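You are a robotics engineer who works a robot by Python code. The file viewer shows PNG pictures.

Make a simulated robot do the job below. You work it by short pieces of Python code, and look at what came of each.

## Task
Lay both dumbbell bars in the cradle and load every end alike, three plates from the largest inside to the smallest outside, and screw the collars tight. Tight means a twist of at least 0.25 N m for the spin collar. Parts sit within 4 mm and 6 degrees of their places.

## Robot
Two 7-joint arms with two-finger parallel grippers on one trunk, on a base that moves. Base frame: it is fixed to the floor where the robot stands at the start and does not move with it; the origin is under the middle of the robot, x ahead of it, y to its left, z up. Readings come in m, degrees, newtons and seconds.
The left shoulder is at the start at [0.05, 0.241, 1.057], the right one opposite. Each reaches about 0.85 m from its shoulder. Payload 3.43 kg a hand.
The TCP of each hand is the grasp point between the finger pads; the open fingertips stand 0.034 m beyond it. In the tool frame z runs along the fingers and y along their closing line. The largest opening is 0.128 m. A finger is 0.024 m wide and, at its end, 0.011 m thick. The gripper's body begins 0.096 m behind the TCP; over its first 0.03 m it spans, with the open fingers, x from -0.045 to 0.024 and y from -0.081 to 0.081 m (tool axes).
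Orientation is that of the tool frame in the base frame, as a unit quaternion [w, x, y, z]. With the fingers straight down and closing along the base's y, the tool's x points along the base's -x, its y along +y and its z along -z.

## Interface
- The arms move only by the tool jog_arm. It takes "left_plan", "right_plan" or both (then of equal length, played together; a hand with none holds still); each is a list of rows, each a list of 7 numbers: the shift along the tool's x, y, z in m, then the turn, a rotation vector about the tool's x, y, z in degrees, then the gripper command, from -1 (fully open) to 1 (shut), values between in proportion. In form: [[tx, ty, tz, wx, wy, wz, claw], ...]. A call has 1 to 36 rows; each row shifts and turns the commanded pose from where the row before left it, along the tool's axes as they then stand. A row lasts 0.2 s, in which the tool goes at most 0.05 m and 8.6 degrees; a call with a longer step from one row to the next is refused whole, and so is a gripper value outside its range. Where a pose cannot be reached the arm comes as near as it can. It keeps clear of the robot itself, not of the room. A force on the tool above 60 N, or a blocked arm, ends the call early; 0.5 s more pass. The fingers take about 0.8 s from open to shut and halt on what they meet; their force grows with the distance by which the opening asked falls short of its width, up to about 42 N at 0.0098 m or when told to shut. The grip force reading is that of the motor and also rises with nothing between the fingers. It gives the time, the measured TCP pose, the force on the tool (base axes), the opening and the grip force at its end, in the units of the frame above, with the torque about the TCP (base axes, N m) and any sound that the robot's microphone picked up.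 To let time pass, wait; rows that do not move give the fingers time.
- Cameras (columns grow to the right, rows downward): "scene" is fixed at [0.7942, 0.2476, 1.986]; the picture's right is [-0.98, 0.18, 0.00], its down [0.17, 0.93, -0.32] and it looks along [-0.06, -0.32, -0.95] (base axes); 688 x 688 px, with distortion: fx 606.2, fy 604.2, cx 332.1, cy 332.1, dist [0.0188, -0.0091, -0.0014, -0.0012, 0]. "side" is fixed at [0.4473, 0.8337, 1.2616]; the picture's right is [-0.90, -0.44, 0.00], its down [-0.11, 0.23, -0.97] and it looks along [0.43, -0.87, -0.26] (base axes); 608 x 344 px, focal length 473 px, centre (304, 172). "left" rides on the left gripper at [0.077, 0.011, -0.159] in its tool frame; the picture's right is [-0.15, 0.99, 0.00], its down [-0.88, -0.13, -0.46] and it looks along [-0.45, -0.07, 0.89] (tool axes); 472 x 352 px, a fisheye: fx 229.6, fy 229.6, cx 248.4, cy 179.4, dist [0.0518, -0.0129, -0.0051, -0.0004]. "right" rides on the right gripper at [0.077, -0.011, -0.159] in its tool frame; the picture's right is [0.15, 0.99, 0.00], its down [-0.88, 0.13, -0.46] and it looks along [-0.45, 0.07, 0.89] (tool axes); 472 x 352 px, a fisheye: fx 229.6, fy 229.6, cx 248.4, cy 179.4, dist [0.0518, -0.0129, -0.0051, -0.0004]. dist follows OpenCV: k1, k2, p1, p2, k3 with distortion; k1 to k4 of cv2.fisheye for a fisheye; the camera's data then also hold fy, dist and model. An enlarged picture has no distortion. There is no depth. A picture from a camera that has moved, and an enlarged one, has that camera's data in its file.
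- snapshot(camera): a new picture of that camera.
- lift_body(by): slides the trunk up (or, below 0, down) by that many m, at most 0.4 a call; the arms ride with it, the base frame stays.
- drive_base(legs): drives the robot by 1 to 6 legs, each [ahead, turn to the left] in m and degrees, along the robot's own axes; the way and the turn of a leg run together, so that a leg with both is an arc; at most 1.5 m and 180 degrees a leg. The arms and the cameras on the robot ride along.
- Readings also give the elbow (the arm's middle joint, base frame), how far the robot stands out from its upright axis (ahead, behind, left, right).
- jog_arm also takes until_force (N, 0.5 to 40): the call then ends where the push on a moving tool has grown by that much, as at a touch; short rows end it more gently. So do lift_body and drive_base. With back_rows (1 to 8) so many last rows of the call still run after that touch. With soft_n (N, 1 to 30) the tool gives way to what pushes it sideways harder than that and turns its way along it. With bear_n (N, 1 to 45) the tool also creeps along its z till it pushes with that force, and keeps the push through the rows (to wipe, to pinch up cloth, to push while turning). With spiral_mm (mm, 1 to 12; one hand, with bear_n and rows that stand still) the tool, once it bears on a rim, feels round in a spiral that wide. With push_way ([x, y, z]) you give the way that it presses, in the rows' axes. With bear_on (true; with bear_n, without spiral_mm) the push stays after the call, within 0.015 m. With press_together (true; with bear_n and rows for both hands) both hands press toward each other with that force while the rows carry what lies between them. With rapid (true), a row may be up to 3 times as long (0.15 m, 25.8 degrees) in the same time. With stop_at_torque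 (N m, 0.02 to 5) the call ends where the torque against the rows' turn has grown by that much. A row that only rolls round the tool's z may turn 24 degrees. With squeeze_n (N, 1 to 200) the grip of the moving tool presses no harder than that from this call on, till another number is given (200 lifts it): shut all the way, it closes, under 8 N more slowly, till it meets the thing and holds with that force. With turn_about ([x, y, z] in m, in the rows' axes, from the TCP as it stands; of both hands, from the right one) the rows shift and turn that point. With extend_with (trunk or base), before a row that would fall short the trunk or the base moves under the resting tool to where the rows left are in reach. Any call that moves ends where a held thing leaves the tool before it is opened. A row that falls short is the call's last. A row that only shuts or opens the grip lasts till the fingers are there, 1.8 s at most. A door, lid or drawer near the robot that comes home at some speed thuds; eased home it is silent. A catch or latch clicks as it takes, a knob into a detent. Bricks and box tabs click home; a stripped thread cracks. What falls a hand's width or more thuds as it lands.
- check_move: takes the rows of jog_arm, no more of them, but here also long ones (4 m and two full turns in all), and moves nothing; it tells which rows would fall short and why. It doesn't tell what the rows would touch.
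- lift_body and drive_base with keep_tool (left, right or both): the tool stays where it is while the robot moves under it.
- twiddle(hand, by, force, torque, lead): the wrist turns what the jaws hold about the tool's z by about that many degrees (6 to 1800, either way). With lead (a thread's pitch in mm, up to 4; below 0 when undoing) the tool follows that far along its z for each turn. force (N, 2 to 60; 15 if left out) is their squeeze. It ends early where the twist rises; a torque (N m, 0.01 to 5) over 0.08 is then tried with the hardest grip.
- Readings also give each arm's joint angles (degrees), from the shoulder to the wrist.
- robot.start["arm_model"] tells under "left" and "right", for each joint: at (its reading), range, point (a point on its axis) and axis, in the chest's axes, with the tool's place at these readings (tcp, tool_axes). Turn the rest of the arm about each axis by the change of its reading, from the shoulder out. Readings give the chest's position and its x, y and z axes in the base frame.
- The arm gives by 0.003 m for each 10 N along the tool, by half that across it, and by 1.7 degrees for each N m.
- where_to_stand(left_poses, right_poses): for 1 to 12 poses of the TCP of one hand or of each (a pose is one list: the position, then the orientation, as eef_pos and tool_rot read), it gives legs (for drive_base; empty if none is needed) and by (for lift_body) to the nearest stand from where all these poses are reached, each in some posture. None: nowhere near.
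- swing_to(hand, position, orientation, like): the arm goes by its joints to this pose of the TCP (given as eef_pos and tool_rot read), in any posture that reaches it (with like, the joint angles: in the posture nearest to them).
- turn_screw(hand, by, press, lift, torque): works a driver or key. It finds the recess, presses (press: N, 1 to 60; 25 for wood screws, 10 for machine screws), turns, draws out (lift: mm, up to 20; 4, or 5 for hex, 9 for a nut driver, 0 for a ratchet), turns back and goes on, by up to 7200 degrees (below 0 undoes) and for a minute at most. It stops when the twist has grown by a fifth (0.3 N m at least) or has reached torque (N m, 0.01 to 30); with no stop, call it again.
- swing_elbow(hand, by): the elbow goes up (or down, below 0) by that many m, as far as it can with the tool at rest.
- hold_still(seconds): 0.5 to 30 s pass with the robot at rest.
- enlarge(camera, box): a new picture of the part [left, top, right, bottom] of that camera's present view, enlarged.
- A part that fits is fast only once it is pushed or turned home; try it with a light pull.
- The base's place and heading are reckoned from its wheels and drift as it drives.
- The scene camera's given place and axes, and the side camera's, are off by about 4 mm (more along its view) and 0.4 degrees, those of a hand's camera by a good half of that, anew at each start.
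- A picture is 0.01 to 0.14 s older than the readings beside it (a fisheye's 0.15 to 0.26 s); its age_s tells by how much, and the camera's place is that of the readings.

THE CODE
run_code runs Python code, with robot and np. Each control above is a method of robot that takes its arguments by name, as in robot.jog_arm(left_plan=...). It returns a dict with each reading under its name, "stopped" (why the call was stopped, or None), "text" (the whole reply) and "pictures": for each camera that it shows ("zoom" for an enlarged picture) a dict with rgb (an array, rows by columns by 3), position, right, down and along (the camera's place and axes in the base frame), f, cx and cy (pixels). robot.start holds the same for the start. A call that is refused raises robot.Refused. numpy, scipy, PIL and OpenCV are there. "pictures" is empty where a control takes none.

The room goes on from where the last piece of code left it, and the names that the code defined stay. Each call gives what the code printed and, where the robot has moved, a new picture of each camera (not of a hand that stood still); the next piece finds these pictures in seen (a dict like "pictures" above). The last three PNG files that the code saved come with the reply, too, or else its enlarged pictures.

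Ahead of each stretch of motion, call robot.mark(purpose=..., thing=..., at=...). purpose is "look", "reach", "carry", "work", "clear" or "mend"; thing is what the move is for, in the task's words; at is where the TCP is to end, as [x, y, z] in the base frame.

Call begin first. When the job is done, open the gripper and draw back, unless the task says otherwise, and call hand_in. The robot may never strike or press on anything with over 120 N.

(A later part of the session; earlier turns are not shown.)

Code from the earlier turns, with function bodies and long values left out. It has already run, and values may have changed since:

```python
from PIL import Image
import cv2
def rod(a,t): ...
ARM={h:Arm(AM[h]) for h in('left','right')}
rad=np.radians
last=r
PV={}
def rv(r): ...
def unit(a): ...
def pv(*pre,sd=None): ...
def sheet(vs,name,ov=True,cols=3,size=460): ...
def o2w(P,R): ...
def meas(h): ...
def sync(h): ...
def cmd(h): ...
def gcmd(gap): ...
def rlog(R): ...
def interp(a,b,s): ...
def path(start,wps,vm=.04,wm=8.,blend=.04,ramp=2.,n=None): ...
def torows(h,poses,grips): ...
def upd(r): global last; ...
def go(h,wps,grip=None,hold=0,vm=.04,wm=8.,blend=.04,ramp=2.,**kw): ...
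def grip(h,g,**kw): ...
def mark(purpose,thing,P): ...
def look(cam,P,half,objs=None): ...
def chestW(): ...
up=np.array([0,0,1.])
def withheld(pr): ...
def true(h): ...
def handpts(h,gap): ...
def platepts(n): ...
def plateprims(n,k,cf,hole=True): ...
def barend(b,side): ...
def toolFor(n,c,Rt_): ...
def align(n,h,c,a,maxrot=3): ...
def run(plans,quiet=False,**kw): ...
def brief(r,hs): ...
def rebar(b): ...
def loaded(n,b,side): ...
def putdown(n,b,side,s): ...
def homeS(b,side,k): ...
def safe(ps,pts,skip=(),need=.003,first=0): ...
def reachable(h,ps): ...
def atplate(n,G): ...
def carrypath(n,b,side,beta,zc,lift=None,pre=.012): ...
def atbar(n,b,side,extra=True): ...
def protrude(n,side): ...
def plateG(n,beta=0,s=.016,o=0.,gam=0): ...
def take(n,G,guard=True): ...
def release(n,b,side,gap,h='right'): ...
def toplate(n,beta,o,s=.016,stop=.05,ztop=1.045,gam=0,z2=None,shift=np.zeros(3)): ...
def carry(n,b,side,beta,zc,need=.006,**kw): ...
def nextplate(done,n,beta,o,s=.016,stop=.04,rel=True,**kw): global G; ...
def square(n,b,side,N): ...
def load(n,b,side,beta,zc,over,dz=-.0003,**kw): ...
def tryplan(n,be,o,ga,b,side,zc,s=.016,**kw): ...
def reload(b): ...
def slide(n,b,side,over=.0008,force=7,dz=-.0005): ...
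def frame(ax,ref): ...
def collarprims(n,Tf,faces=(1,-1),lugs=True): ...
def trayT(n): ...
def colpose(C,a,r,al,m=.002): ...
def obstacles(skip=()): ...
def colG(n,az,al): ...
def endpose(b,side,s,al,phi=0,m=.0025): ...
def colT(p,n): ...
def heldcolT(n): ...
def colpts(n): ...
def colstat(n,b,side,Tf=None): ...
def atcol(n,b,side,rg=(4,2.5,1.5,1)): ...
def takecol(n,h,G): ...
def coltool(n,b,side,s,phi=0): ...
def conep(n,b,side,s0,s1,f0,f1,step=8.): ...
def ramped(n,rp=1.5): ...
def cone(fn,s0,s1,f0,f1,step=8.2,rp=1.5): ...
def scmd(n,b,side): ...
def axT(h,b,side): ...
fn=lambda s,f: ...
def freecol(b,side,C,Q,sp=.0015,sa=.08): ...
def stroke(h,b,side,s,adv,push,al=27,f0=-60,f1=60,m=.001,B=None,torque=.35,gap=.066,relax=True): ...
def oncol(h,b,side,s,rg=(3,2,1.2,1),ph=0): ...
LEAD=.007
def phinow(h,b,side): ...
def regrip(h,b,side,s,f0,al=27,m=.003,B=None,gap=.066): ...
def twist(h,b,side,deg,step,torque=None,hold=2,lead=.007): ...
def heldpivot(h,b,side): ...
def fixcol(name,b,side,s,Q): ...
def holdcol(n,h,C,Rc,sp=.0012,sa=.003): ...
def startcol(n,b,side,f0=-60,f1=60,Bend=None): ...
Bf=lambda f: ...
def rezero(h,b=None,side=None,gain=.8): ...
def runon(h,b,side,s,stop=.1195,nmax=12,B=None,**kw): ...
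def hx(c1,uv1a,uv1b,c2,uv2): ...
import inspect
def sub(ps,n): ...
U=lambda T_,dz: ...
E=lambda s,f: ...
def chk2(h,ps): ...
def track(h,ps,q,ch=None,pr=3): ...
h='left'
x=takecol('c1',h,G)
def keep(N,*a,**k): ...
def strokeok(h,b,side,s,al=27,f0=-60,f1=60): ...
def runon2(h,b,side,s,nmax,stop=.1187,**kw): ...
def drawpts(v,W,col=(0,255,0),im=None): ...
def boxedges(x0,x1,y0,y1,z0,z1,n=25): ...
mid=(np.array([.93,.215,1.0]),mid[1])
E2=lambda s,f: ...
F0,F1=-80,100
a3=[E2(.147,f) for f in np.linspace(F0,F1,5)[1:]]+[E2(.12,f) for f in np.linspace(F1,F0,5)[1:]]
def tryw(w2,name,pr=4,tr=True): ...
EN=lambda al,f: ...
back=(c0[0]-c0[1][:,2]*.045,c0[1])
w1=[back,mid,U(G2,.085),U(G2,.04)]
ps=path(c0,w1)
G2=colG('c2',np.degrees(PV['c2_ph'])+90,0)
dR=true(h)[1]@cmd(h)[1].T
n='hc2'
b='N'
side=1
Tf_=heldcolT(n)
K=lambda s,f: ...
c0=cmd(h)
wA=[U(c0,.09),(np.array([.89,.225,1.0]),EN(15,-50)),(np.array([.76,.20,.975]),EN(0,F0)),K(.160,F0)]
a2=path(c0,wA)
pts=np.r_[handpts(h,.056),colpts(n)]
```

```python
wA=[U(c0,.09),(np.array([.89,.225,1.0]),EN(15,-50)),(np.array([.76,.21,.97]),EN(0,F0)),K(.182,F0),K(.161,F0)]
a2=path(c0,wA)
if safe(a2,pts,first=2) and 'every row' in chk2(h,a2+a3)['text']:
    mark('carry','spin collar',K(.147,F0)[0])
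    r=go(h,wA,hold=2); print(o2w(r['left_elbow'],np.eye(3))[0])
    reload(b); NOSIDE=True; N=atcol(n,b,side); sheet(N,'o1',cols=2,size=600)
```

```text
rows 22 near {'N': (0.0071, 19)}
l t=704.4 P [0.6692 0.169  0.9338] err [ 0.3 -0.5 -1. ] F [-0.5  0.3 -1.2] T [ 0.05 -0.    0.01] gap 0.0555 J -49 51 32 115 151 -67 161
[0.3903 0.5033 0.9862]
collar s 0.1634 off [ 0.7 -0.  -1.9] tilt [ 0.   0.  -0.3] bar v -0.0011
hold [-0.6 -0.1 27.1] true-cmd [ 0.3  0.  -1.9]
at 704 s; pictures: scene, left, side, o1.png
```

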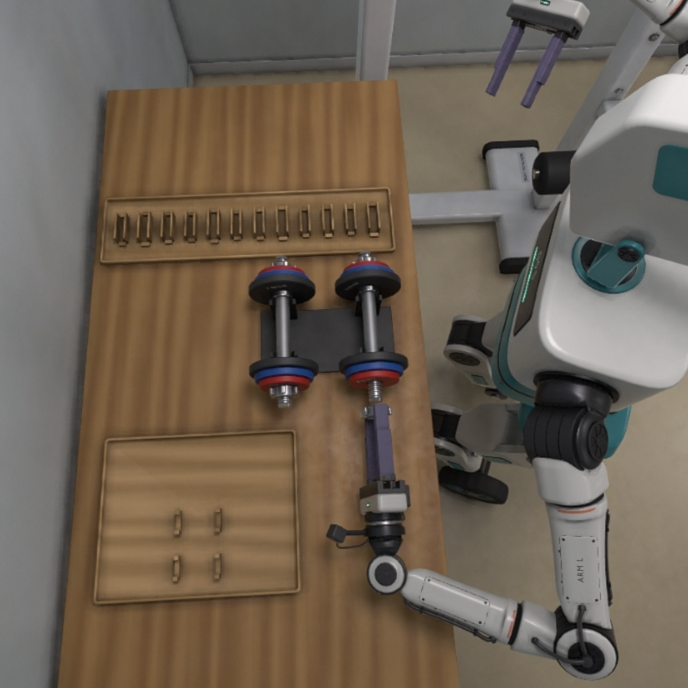

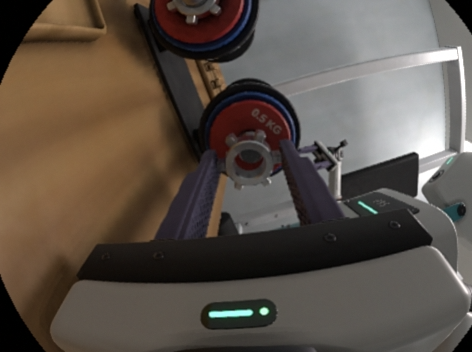

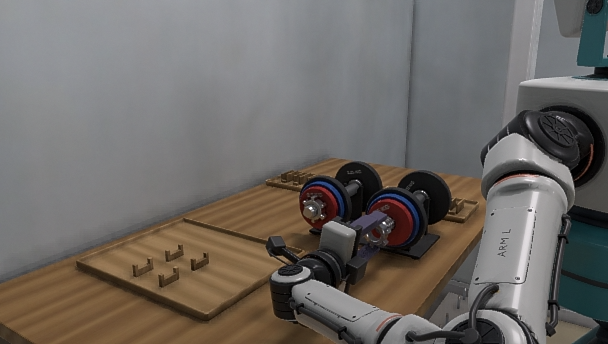

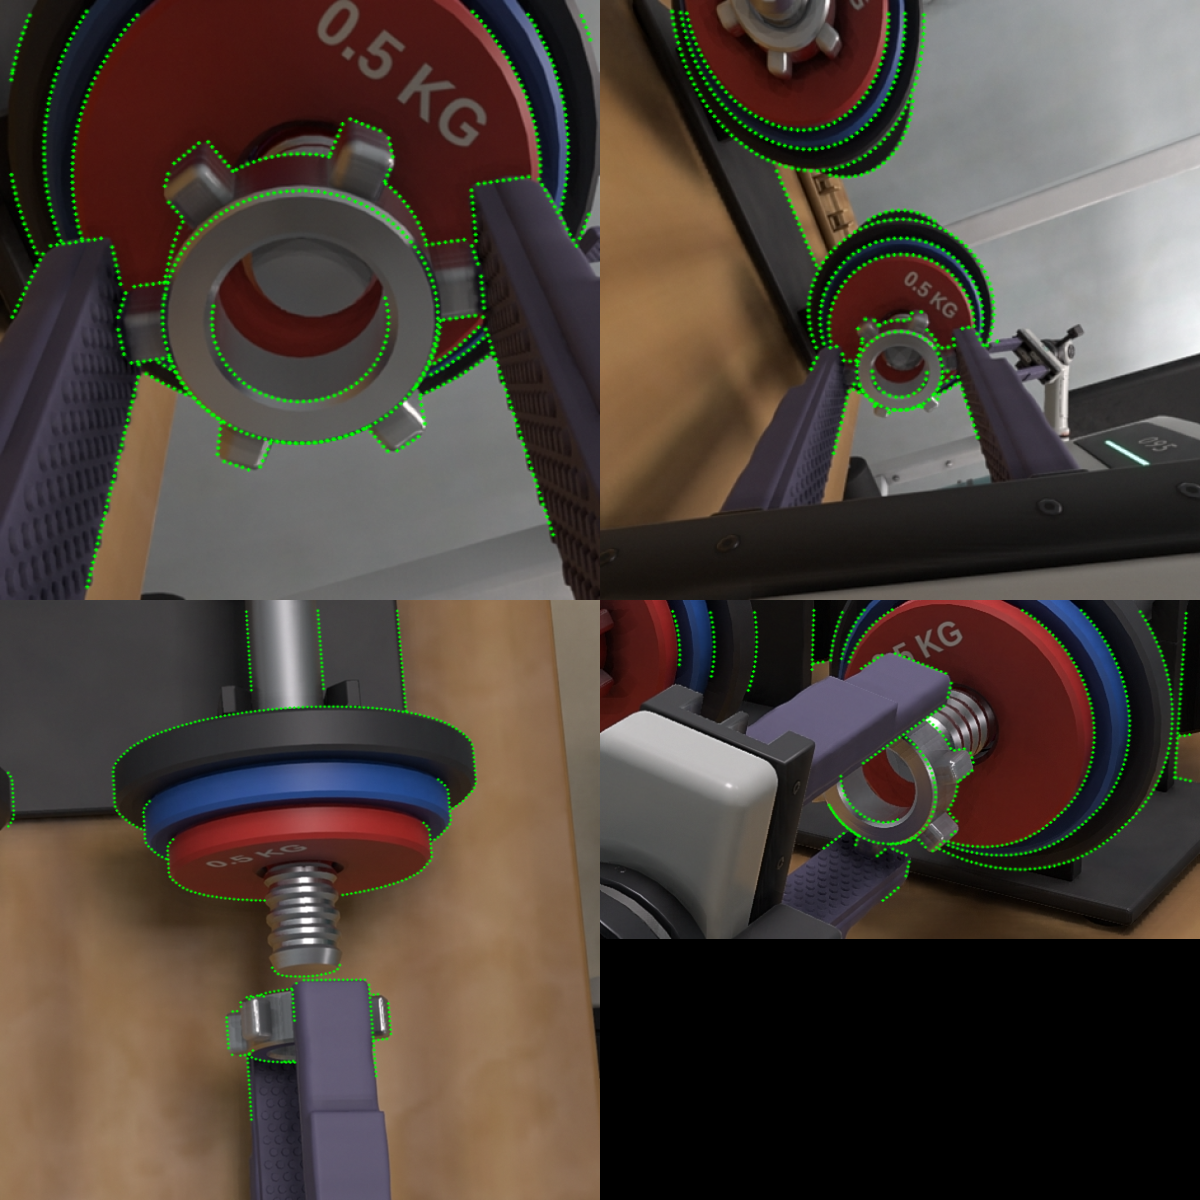

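```python
NOSIDE=False; N=atcol(n,b,side,rg=(3,2,1))
c,a=barend(b,side); B=cmd(h)[0]-true(h)[0]; B=B-a*(B@a); dR=true(h)[1]@cmd(h)[1].T; print('B',B,'dR',np.degrees(rlog(dR)).round(2))
def fn(s,f):
    E_=coltool(n,b,side,s,f); return E_[0]+B,E_[1]
s0=scmd(n,b,side); print(s0)
mark('work','spin collar',K(.1435,F1)[0])
r=go(h,[fn(s0-.003,F0),fn(.1415,F0)],vm=.003,ramp=1,blend=.001,until_force=4.5,hold=2)
N=atcol(n,b,side,rg=(3,2,1)); s=(heldcolT(n)(PV)[0]-c)@a; print(s,scmd(n,b,side),axT(h,b,side)); sheet(N,'o1',cols=2,size=600)
```

```text
collar s 0.1634 off [ 0.6 -0.  -2. ] tilt [ 0.  -0.  -0.3] bar v -0.0011
hold [-0.5 -0.  27. ] true-cmd [ 0.3 -0.1 -2.3]
B [-0.0003  0.      0.0023] dR [ 0.04 -0.34  0.05]
0.16348092114923368
l t=706.6 P [0.6689 0.1529 0.9342] err [ 0.4 -0.  -2.6] F [-1.3  0.6 -3.8] T [ 0.03 -0.01  0.02] gap 0.0555 J -48 52 30 118 150 -64 161
   >> stopped in row 8 (left hand): the force on the tool changed by as much as was asked; the commanded pose now lies on the row's line, as far along as the tool got
collar s 0.1469 off [-0.4  0.   0. ] tilt [-0.  -0.  -0.3] bar v -0.0011
hold [-0.5 -0.  26.9] true-cmd [-0.3 -0.1 -2.2]
0.1469475053848753 0.14699104935858215 (0.6, -0.003)
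at 707 s; pictures: scene, left, side, o1.png
```

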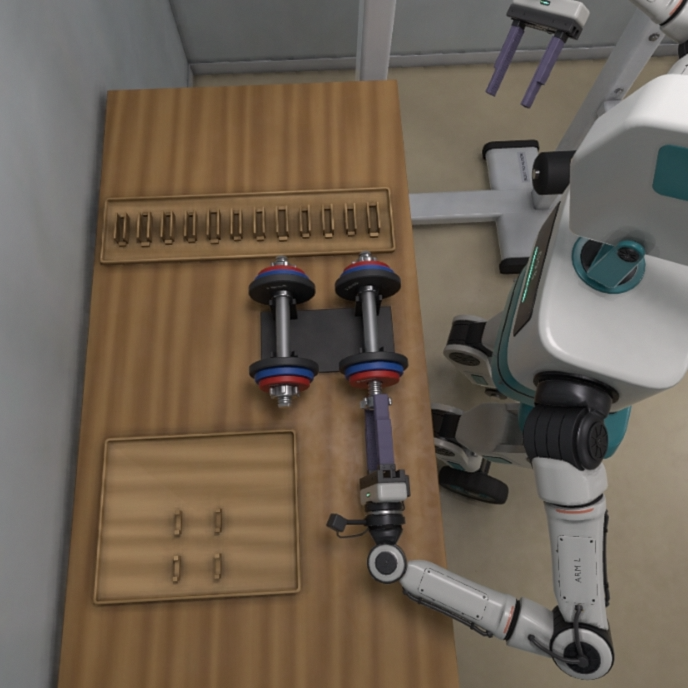

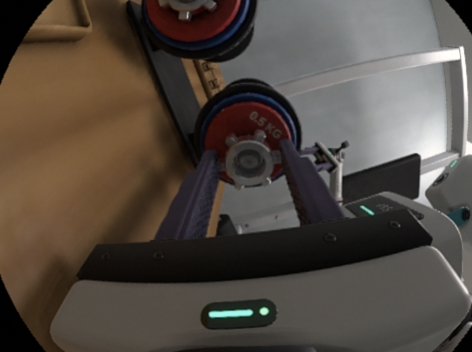

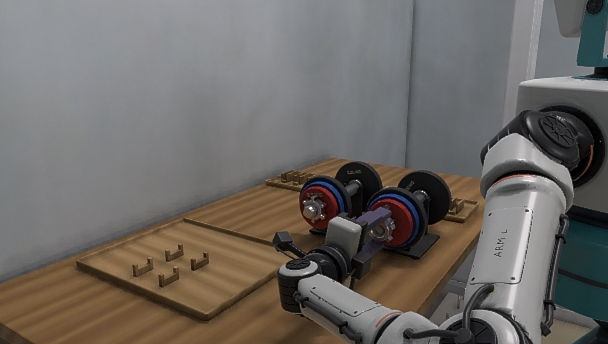

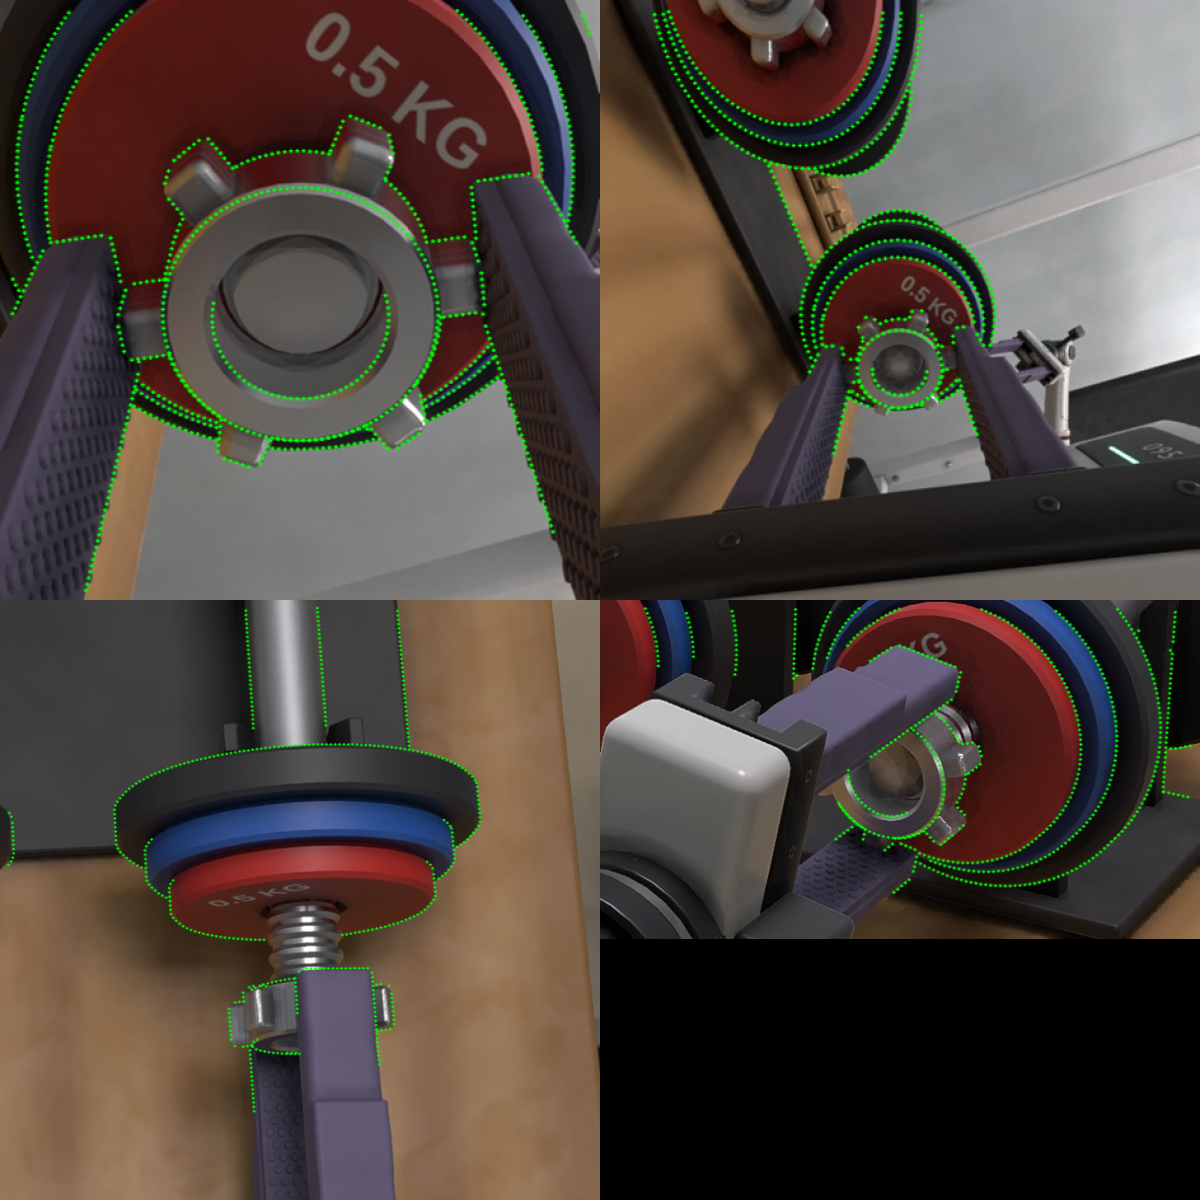

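```python
def rollps(T0,deg,adv,step,rp=1.5,push=0):
    P0,R0=T0; nn=int(np.ceil(abs(deg)/step+rp)); xs=ramped(nn,rp)
    return [(P0+R0[:,2]*(adv*x+push*min(1,(i+1)/2)),R0@rod(np.array([0,0,1.]),rad(deg*x))) for i,x in enumerate(xs)]
def axispose(h,b,side,f=None):
    """the tool on the bar's axis, at its present depth and roll"""
    c,a=barend(b,side); f=phinow(h,b,side) if f is None else f
    return c+a*((cmd(h)[0]-c)@a), endpose(b,side,.14,0,f)[1]
print(rezero(h)); T0=axispose(h,b,side); print(T0[0]-cmd(h)[0], np.degrees(rlog(T0[1]@cmd(h)[1].T)).round(2), phinow(h,b,side))
ps=rollps(T0,F1-phinow(h,b,side),.0027,14,push=.002)
rows=np.array(torows(h,ps,[1]*len(ps))[0]); print(rows.round(4)[:4],len(rows))
if reachable(h,ps) and safe(ps,handpts(h,.056),skip=('N',),need=.008):
    r=run({h:(ps+[ps[-1]]*2,None)},stop_at_torque=.35); print(axT(h,b,side))
    N=atcol(n,b,side,rg=(3,2,1)); s=(heldcolT(n)(PV)[0]-barend(b,side)[0])@barend(b,side)[1]; sheet(N,'o1',cols=2,size=600)
```

```text
[ 0.01 -0.29  0.29]
[-0.0003 -0.     -0.0012] [-0.26  0.    0.06] -79.8850715509971
[[-0.0005 -0.0011  0.0011 -0.241   0.1128  4.4414  1.    ]
 [ 0.     -0.      0.0012 -0.     -0.     12.2144  1.    ]
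 [ 0.      0.      0.0002 -0.      0.     13.3248  1.    ]
 [-0.     -0.      0.0002  0.      0.     13.3248  1.    ]] 15
rows 15 near {'table': (0.0145, 11)}
l t=710.0 P [0.6671 0.1492 0.935 ] err [-1.   1.1  0.7] F [-2.   1.7 -0.7] T [0.09 0.05 0.09] gap 0.0555 J -18 16 41 118 118 -95 12
(1.7, 0.051)
collar s 0.1435 off [-0.2  0.   0.1] tilt [-0.2  0.   0.2] bar v -0.0011
hold [-0.5 -0.  26.9] true-cmd [-0.7  1.3 -0. ]
at 710 s; pictures: scene, left, side, o1.png
```

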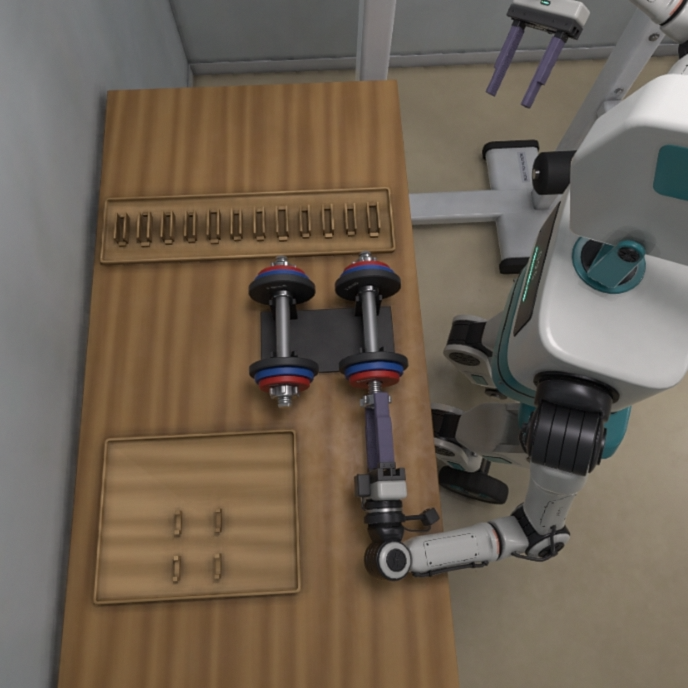

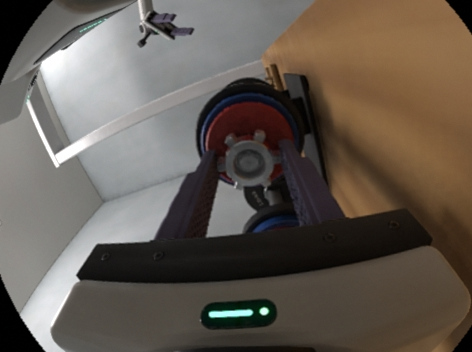

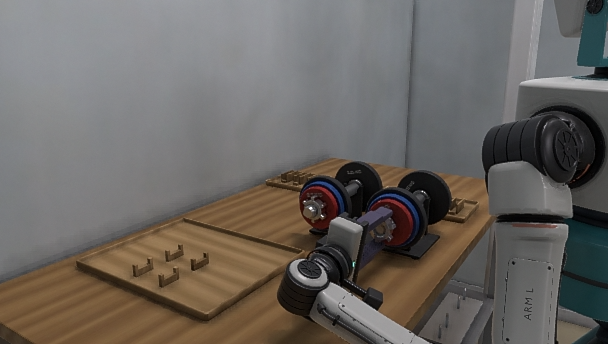

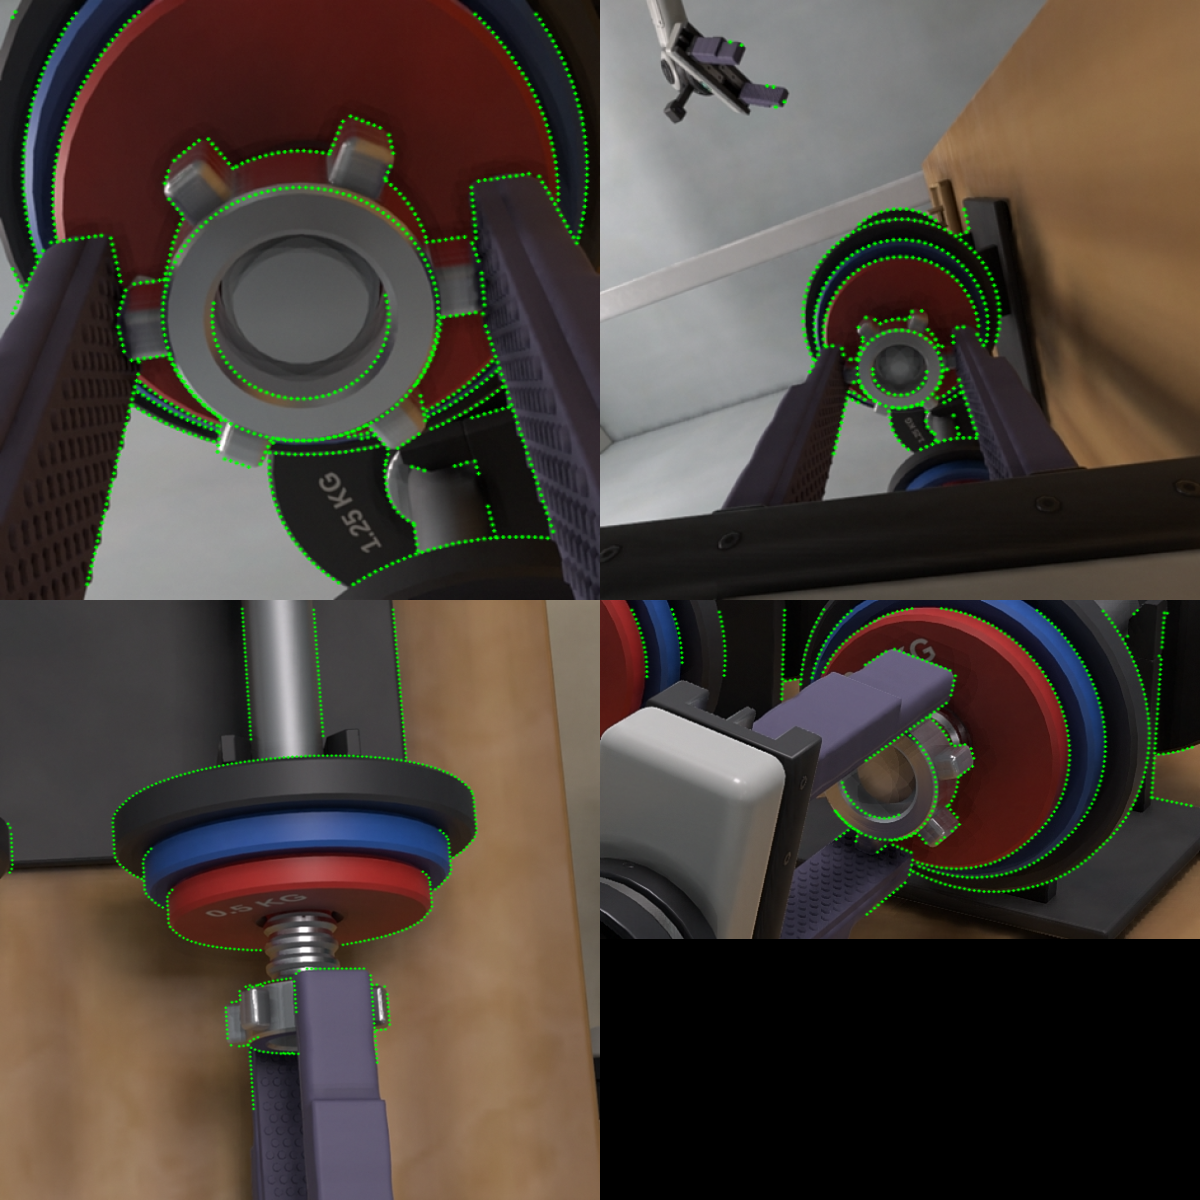

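```python
print(o2w(last['left_elbow'],np.eye(3))[0])
ch=chestW(); p_,Q_,pts_,ax_=ARM[h].fk(np.radians(last['left_joint angles'])); PW=ch[0]+pts_@ch[1].T; print(PW.round(3))
N=[look('scene',np.array([.58,.38,.88]),.14),look('side',np.array([.60,.38,.88]),.13)]
ims=[]
for v in N:
    im=v['rgb'].copy()
    for u_,col in((.58,(255,0,0)),(.59,(0,255,0)),(.60,(0,0,255))):
        im=drawpts(v,np.array([[u_,y,.851] for y in np.arange(.2,.56,.005)]),col,im)
    d=unit(PW[3]-PW[5]); e1=unit(np.cross(d,up)); e2=np.cross(d,e1)
    for k in(.06,.10,.14,.18): im=drawpts(v,np.array([PW[5]+d*k+.035*(e1*np.cos(t)+e2*np.sin(t)) for t in np.linspace(0,6.28,50)]),(255,255,0),im)
    ims.append(im)
Image.fromarray(ims[0]).save('b0.png'); Image.fromarray(cv2.resize(ims[1],None,fx=2,fy=2,interpolation=cv2.INTER_CUBIC)).save('b1.png')
```

```text
[0.383  0.3483 0.8417]
[[0.398 0.168 1.124]
 [0.421 0.228 1.124]
 [0.404 0.262 1.039]
 [0.385 0.348 0.84 ]
 [0.479 0.367 0.858]
 [0.668 0.386 0.933]
 [0.668 0.331 0.933]]
at 710 s; pictures: b0.png, b1.png
```

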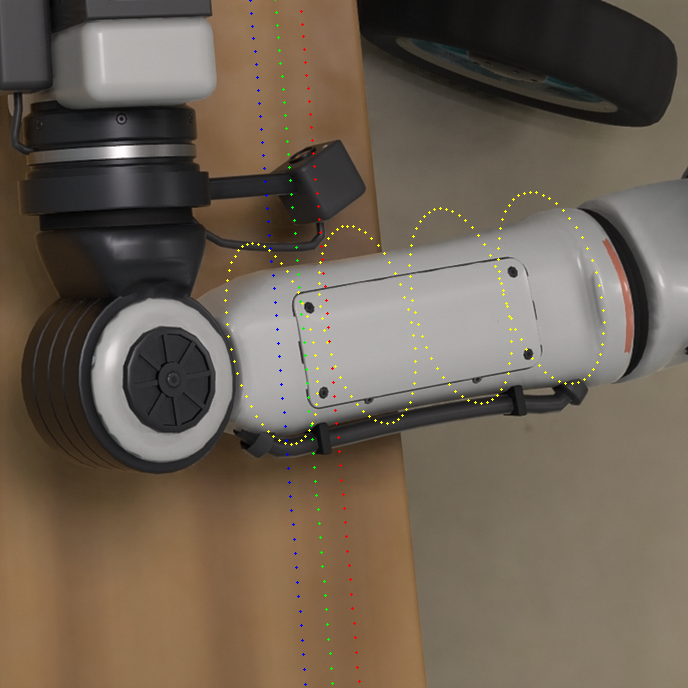

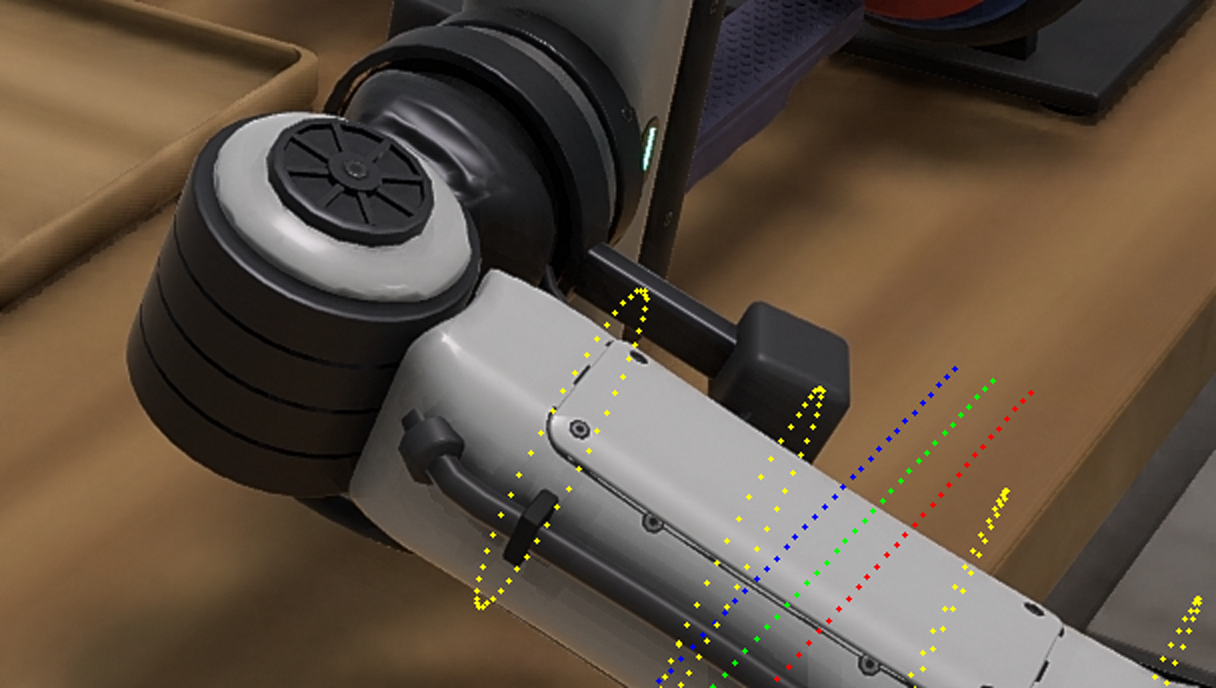

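```python
def forearm_clear(h,q,ch):
    pts=ch[0]+ARM[h].fk(q)[2]@ch[1].T; o=[]
    for A0,A1,rr in((pts[5],pts[4],.031),(pts[4],pts[3],.045)):
        X=A0+np.linspace(0,1,30)[:,None]*(A1-A0); du=np.maximum(.558-X[:,0],0); dz=np.maximum(X[:,2]-.851,0); o.append((np.hypot(du,dz)-rr).min())
    return min(o)
def mn(h,q,ps,chs):
    A_=ARM[h]; q=np.array(q,float); out=[]
    for (P,R),ch in zip(ps,chs):
        Pc=ch[1].T@(P-ch[0]); Rc=ch[1].T@R
        for it in range(6):
            p,Q,pts,ax=A_.fk(q); J=np.r_[np.cross(ax,p-pts).T,ax.T]; q=q+np.linalg.pinv(J)@np.r_[Pc-p,rlog(Rc@Q.T)]
        out.append(forearm_clear(h,q,ch))
    return q,min(out)
ch=chestW(); qn=np.radians(last['left_joint angles']); print('now',forearm_clear(h,qn,ch))
def sim(dz,f0,f1,liftfirst=True):
    q=qn; s_=.1435; f=100; ch2=(ch[0]+up*dz,ch[1]); T_=E2(s_,f)
    if dz and liftfirst: q,m=mn(h,q,[T_]*20,[(ch[0]+up*dz*k/20,ch[1]) for k in range(1,21)]); print('  lift',np.degrees(q).round(),round(m,3))
    k=0
    while s_>.1186:
        q,m=mn(h,q,[E2(s_,x) for x in np.linspace(f,f0,40)],[ch2]*40); qa=q
        adv=.007*(f1-f0)/360; q,m=mn(h,q,[E2(s_-adv*x,f0+(f1-f0)*x) for x in np.linspace(0,1,40)],[ch2]*40); s_-=adv; f=f1
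        if k==0 or s_<=.1186: print('  ',k,np.degrees(qa).round(),np.degrees(q).round(),'clear %.3f'%m)
        k+=1
for dz,f0,f1 in((0,-80,100),(0,-80,40),(.05,-80,100),(.09,-80,100)):
    print(dz,f0,f1); sim(dz,f0,f1)
```

```text
now 0.0044391401778628645
0 -80 100
   0 [-47.  52.  30. 118. 150. -63. 161.] [-18.  16.  40. 118. 118. -95.  12.] clear 0.005
   7 [-40.  46.  26. 120. 142. -63. 169.] [-16.  13.  38. 121. 114. -94.  14.] clear 0.001
0 -80 40
   0 [-47.  52.  30. 118. 150. -63. 161.] [-26.  26.  36. 118. 125. -85.  65.] clear 0.020
   10 [-42.  49.  26. 120. 145. -61. 166.] [-24.  23.  33. 120. 121. -83.  67.] clear 0.015
0.05 -80 100
  lift [-19.  14.  38. 111. 115. -98.   3.] 0.006
   0 [-40.  46.  22. 111. 144. -68. 159.] [-19.  13.  38. 111. 114. -98.   3.] clear 0.025
   7 [-34.  39.  20. 113. 135. -69. 166.] [-17.  10.  36. 114. 110. -97.   4.] clear 0.022
0.09 -80 100
  lift [-19.  12.  36. 104. 112. -99.  -5.] 0.007
   0 [-35.  41.  17. 104. 138. -72. 157.] [-19.  12.  36. 105. 111. -99.  -4.] clear 0.041
   7 [-31.  34.  18. 107. 130. -74. 163.] [-17.   9.  34. 107. 108. -98.  -3.] clear 0.038
at 710 s; pictures: none, as the robot has not moved
```

```python
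def rollback(h,b,side,s,f0,gap=.068,m=.003):
    """open and roll back to f0, on the bar's axis, at the depth of the collar"""
    f=phinow(h,b,side); T0=(endpose(b,side,s,0,f,m)[0],endpose(b,side,s,0,f,m)[1])
    ps=[cmd(h),T0]+rollps(T0,f0-f,0,23.5,rp=1.2)
    return ps,[gcmd(gap)]*len(ps)
rezero(h); ps,gs=rollback(h,b,side,s,F0); ps=[ps[0]]+ps; gs=[gs[0]]+gs
print(ps[2][0]-cmd(h)[0], len(ps))
if reachable(h,ps):
    mark('work','spin collar',ps[-1][0])
    r=run({h:(ps,gs)}); print(o2w(last['left_elbow'],np.eye(3))[0], forearm_clear(h,np.radians(last['left_joint angles']),chestW()))
    if not r['stopped']:
        r=robot.lift_body(by=.09,keep_tool='left'); upd(r); print(r['text'][:300]); sync(h); sync('right')
        print(meas(h)[0],ps[-1][0],last['left_joint angles'],last['chest position'],forearm_clear(h,np.radians(last['left_joint angles']),chestW()))
        s2,N,Tf=oncol(h,b,side,s,rg=(3,2,1)); sheet(N,'o1')
```

```text
[ 0.0002  0.0023 -0.0001] 12
l t=713.3 P [0.6672 0.1512 0.9348] err [-0.8  0.3  0.5] F [-0.4 -0.8 -0.9] T [ 0.   -0.01  0.01] gap 0.0685 J -47 51 30 118 150 -64 162
[0.3955 0.5016 0.9865] 0.05200294169271405
time_s: 715.2
left_eef_pos: [0.6801, 0.0616, 0.9343]
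left_tool_rot: [0.707, 0.699, -0.11, 0.014]
left_ft_force: [0.4, 0.9, -0.3]
left_ft_torque: [0.0, 0.02, -0.04]
left_finger_gap: 0.0685
left_gripper_force: 0.0
left_joint angles: [-37.6, 47.6, 13.4, 104.4, 146.0, -67.8, 150.3]
left_elbow: [0.4635, 
[0.6672 0.1512 0.9343] [0.668  0.1509 0.9343] [-37.6, 47.6, 13.4, 104.4, 146.0, -67.8, 150.3] [0.2857, -0.0136, 1.2135] 0.05072931792515825
t 715 collar s 0.1436 lug 0 tilt -1.0 -0.1 bar v -0.0011 axial,twist (0.9, 0.02) F [ 0.3  0.9 -0.3] gap 0.0685 true-cmd [ 0.2 -1.2 -0.1]
at 715 s; pictures: scene, right, left, side, o1.png
```

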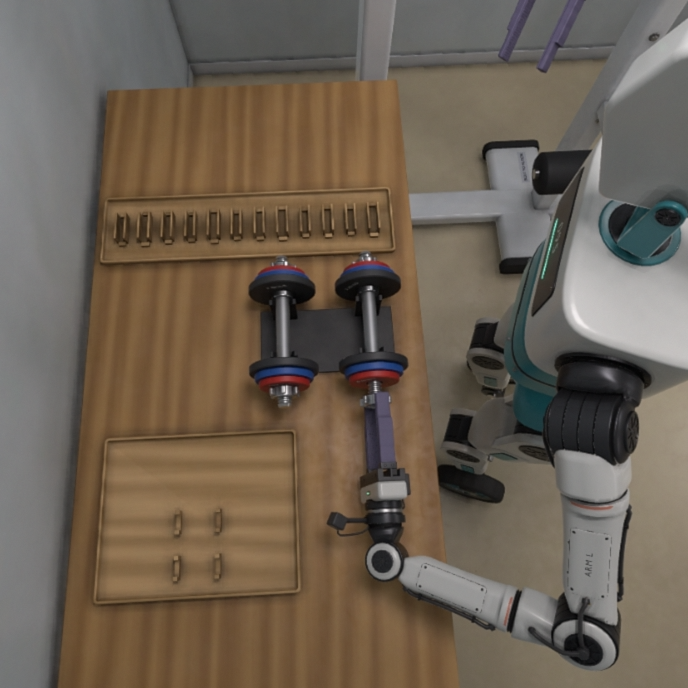

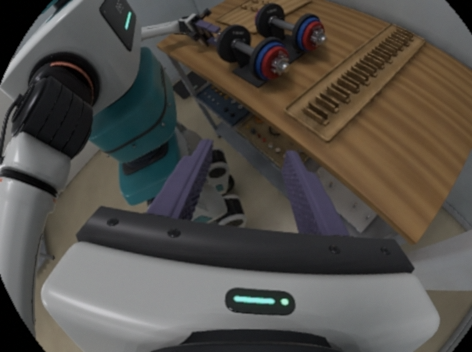

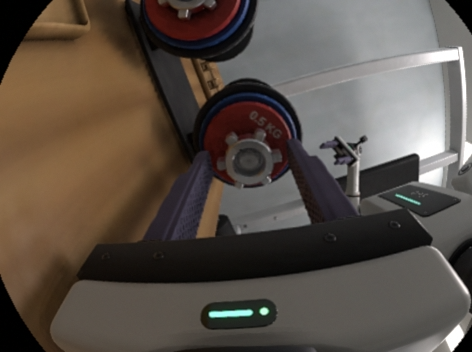

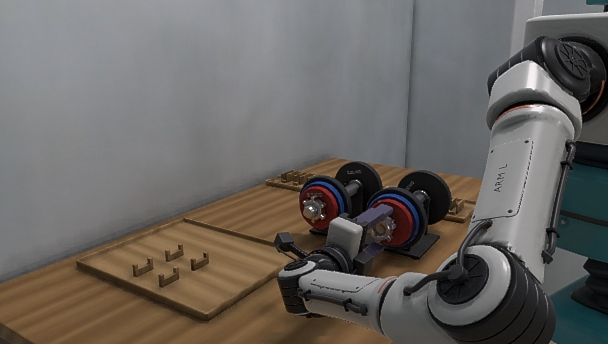

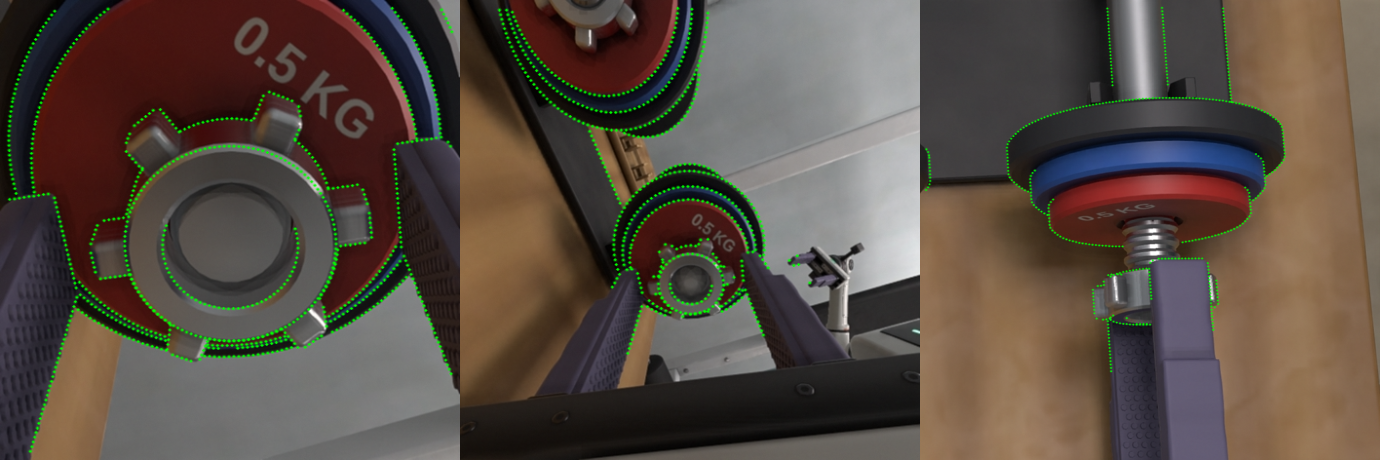

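```python
def rollon(h,b,side,s,deg=180,step=21,torque=.3,m=.003):
    f=phinow(h,b,side); T0=cmd(h); adv=LEAD*deg/360
    ps=rollps(T0,deg,adv,step,rp=1.5)
    q,mc=mn(h,np.radians(last[h+'_joint angles']),[interp(T0,ps[0],.5)]+[x for i in range(len(ps)-1) for x in(ps[i],interp(ps[i],ps[i+1],.5))]+[ps[-1]],[chestW()]*(2*len(ps)))
    if mc<.02 or not reachable(h,ps): print('not clear',mc); return None
    return run({h:([T0,T0]+ps+[ps[-1]]*2,[1.0]*(len(ps)+4))},quiet=True,stop_at_torque=torque)
def halfturns(s,nmax,stop=.121,opened=False):
    N=Tf=None
    for i in range(nmax):
        if s-LEAD/2<stop: break
        if not(opened and i==0):
            rezero(h); ps,gs=rollback(h,b,side,s,F0)
            if not reachable(h,ps): break
            r=run({h:(ps,gs)},quiet=True)
            if r['stopped']: print(r['stopped']); break
        r=rollon(h,b,side,s)
        if r is None: break
        s2,N,Tf=oncol(h,b,side,s-LEAD/2,rg=(2.5,1.5,1)); fc=forearm_clear(h,np.radians(last[h+'_joint angles']),chestW())
        print('    J',np.round(last[h+'_joint angles']),'forearm %.3f'%fc,'chest z',last['chest position'][2])
        ok=not r['stopped'] and abs(s-s2-LEAD/2)<.0012 and r[h+'_finger_gap']>.052 and np.linalg.norm(r[h+'_ft_force'])<10 and fc>.02; s=s2
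        if not ok: print('check'); break
    return s,N,Tf
s=s2; mark('work','spin collar',E2(.1186,F1)[0])
s,N,Tf=halfturns(s,2,opened=True)
if N: sheet(N,'o1')
```

```text
t 719 collar s 0.1400 lug 0 tilt -1.0 0.9 bar v -0.0011 axial,twist (0.4, 0.011) F [0.5 0.4 0.7] gap 0.0555 true-cmd [ 1.2 -1.2  0.3] 
    J [-21.  16.  33. 105. 114. -95.  -6.] forearm 0.044 chest z 1.2134
t 726 collar s 0.1365 lug -0 tilt -1.2 1.1 bar v -0.0011 axial,twist (0.2, 0.036) F [2.1 0.2 0.8] gap 0.0553 true-cmd [0.4 0.1 0.2] 
    J [-21.  15.  33. 105. 114. -95.  -6.] forearm 0.044 chest z 1.2134
at 726 s; pictures: scene, left, side, o1.png
```

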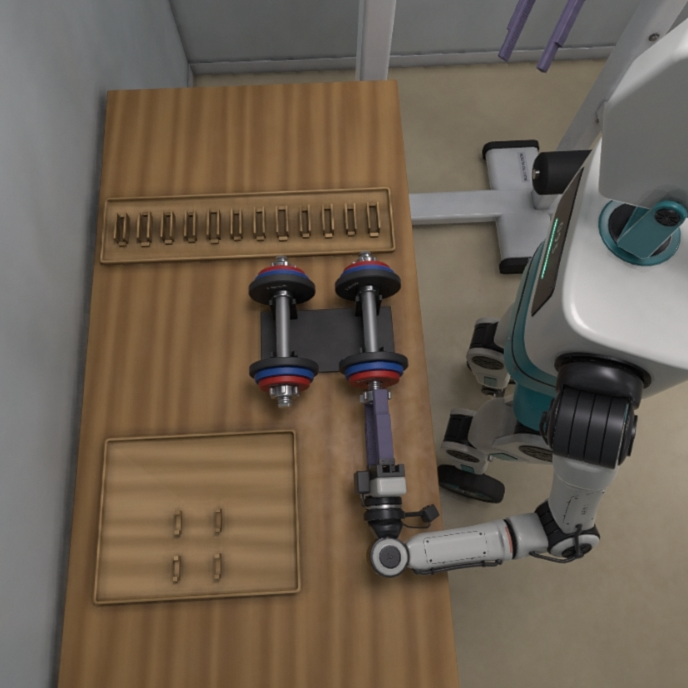

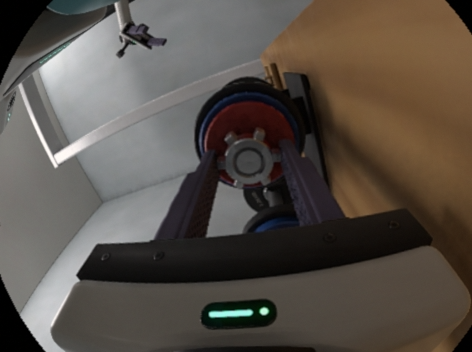

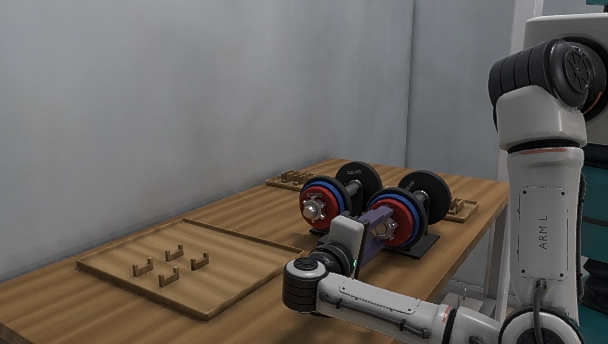

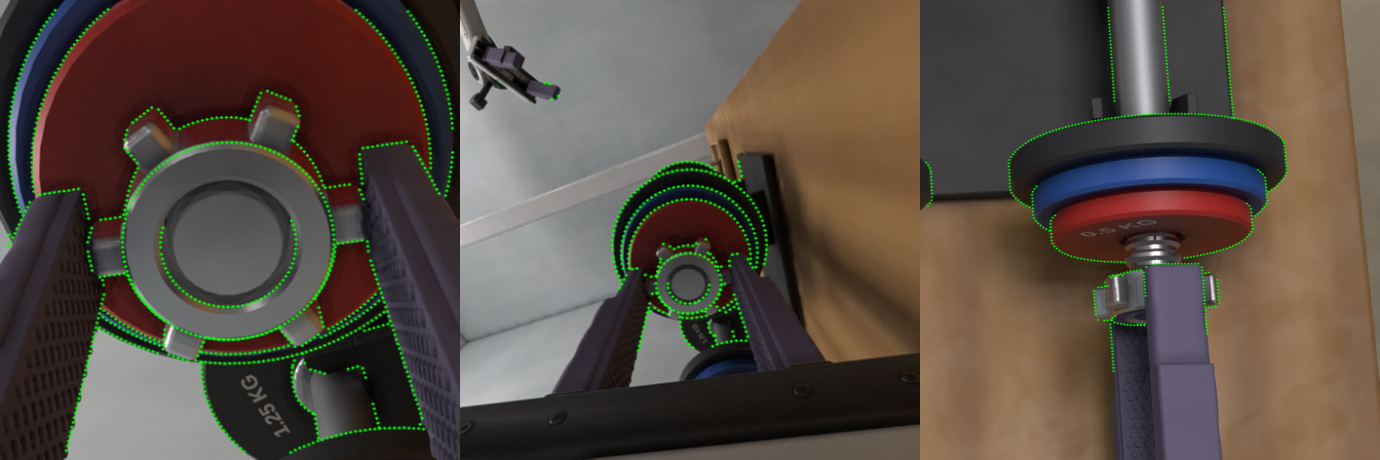

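```python
s,N,Tf=halfturns(s,4); print(s)
if N: sheet(N,'o1')
```

```text
t 732 collar s 0.1333 lug -0 tilt -0.1 1.2 bar v -0.0011 axial,twist (-0.5, 0.03) F [ 2.7 -0.5  0.6] gap 0.0553 true-cmd [0.9 0.5 0.3] 
    J [-21.  15.  33. 105. 113. -95.  -6.] forearm 0.046 chest z 1.2164
t 738 collar s 0.1299 lug 0 tilt -0.4 1.4 bar v -0.0011 axial,twist (-1.2, 0.034) F [ 5.  -1.2  2.5] gap 0.0551 true-cmd [ 0.7 -0.6  0.2] 
    J [-21.  14.  33. 106. 113. -95.  -6.] forearm 0.044 chest z 1.216
t 746 collar s 0.1265 lug -1 tilt -0.3 1.1 bar v -0.0011 axial,twist (0.4, 0.037) F [-0.3  0.4  2.1] gap 0.055 true-cmd [-1.1 -0.3 -0. ] 
    J [-21.  14.  32. 106. 113. -94.  -6.] forearm 0.045 chest z 1.2159
t 752 collar s 0.1232 lug -1 tilt -0.2 0.3 bar v -0.0011 axial,twist (2.4, 0.052) F [-2.6  2.4  1. ] gap 0.0555 true-cmd [-0.5  0.5 -0. ] 
    J [-20.  13.  32. 106. 112. -94.  -6.] forearm 0.045 chest z 1.2163
0.12321122384767581
at 752 s; pictures: scene, left, side, o1.png
```

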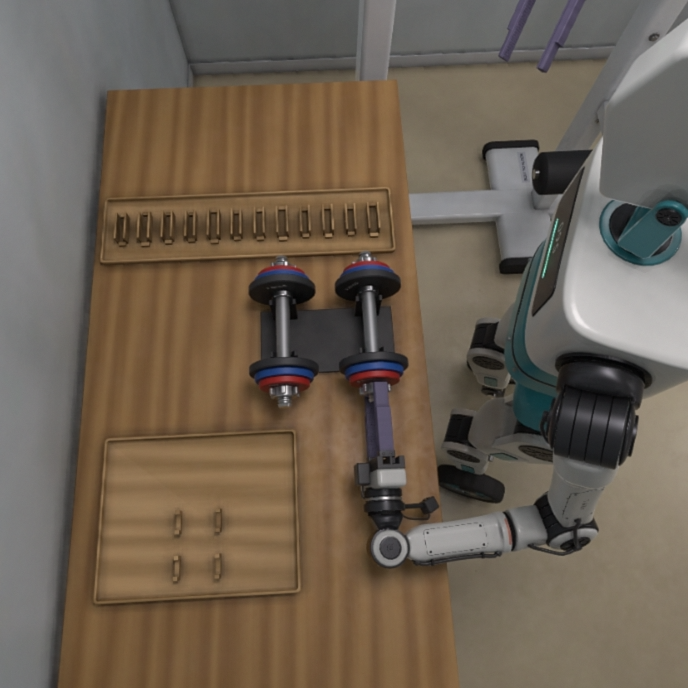

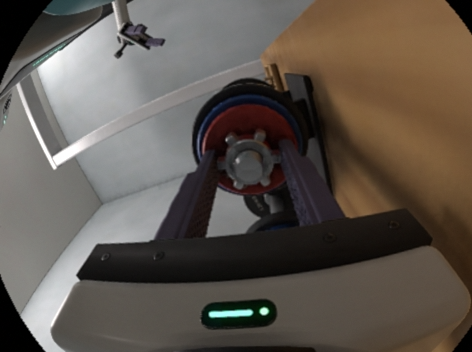

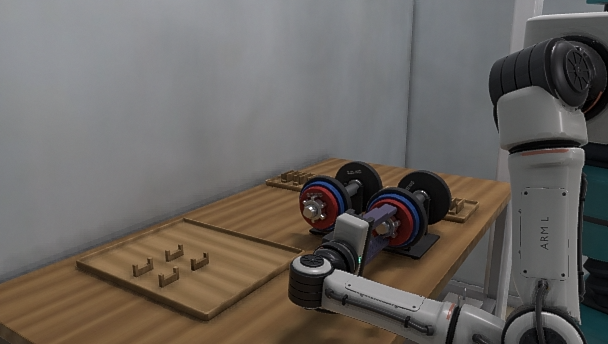

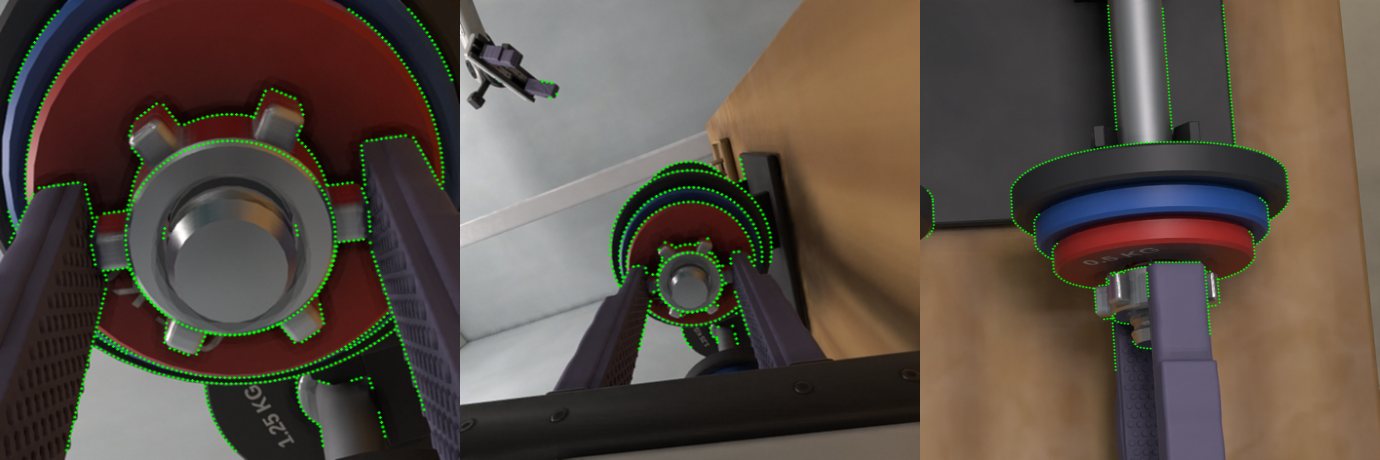

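```python
s,N,Tf=halfturns(.1230,1,stop=.119); print(s)
if N: sheet(N,'o1')
```

```text
t 758 collar s 0.1196 lug -2 tilt -0.8 0.7 bar v -0.0011 axial,twist (-0.8, 0.055) F [-3.2 -0.8  0.3] gap 0.0551 true-cmd [-0.9  0.  -0.1] 
    J [-20.  13.  32. 107. 112. -94.  -5.] forearm 0.042 chest z 1.2139
0.1196108411507263
at 759 s; pictures: scene, left, side, o1.png
```

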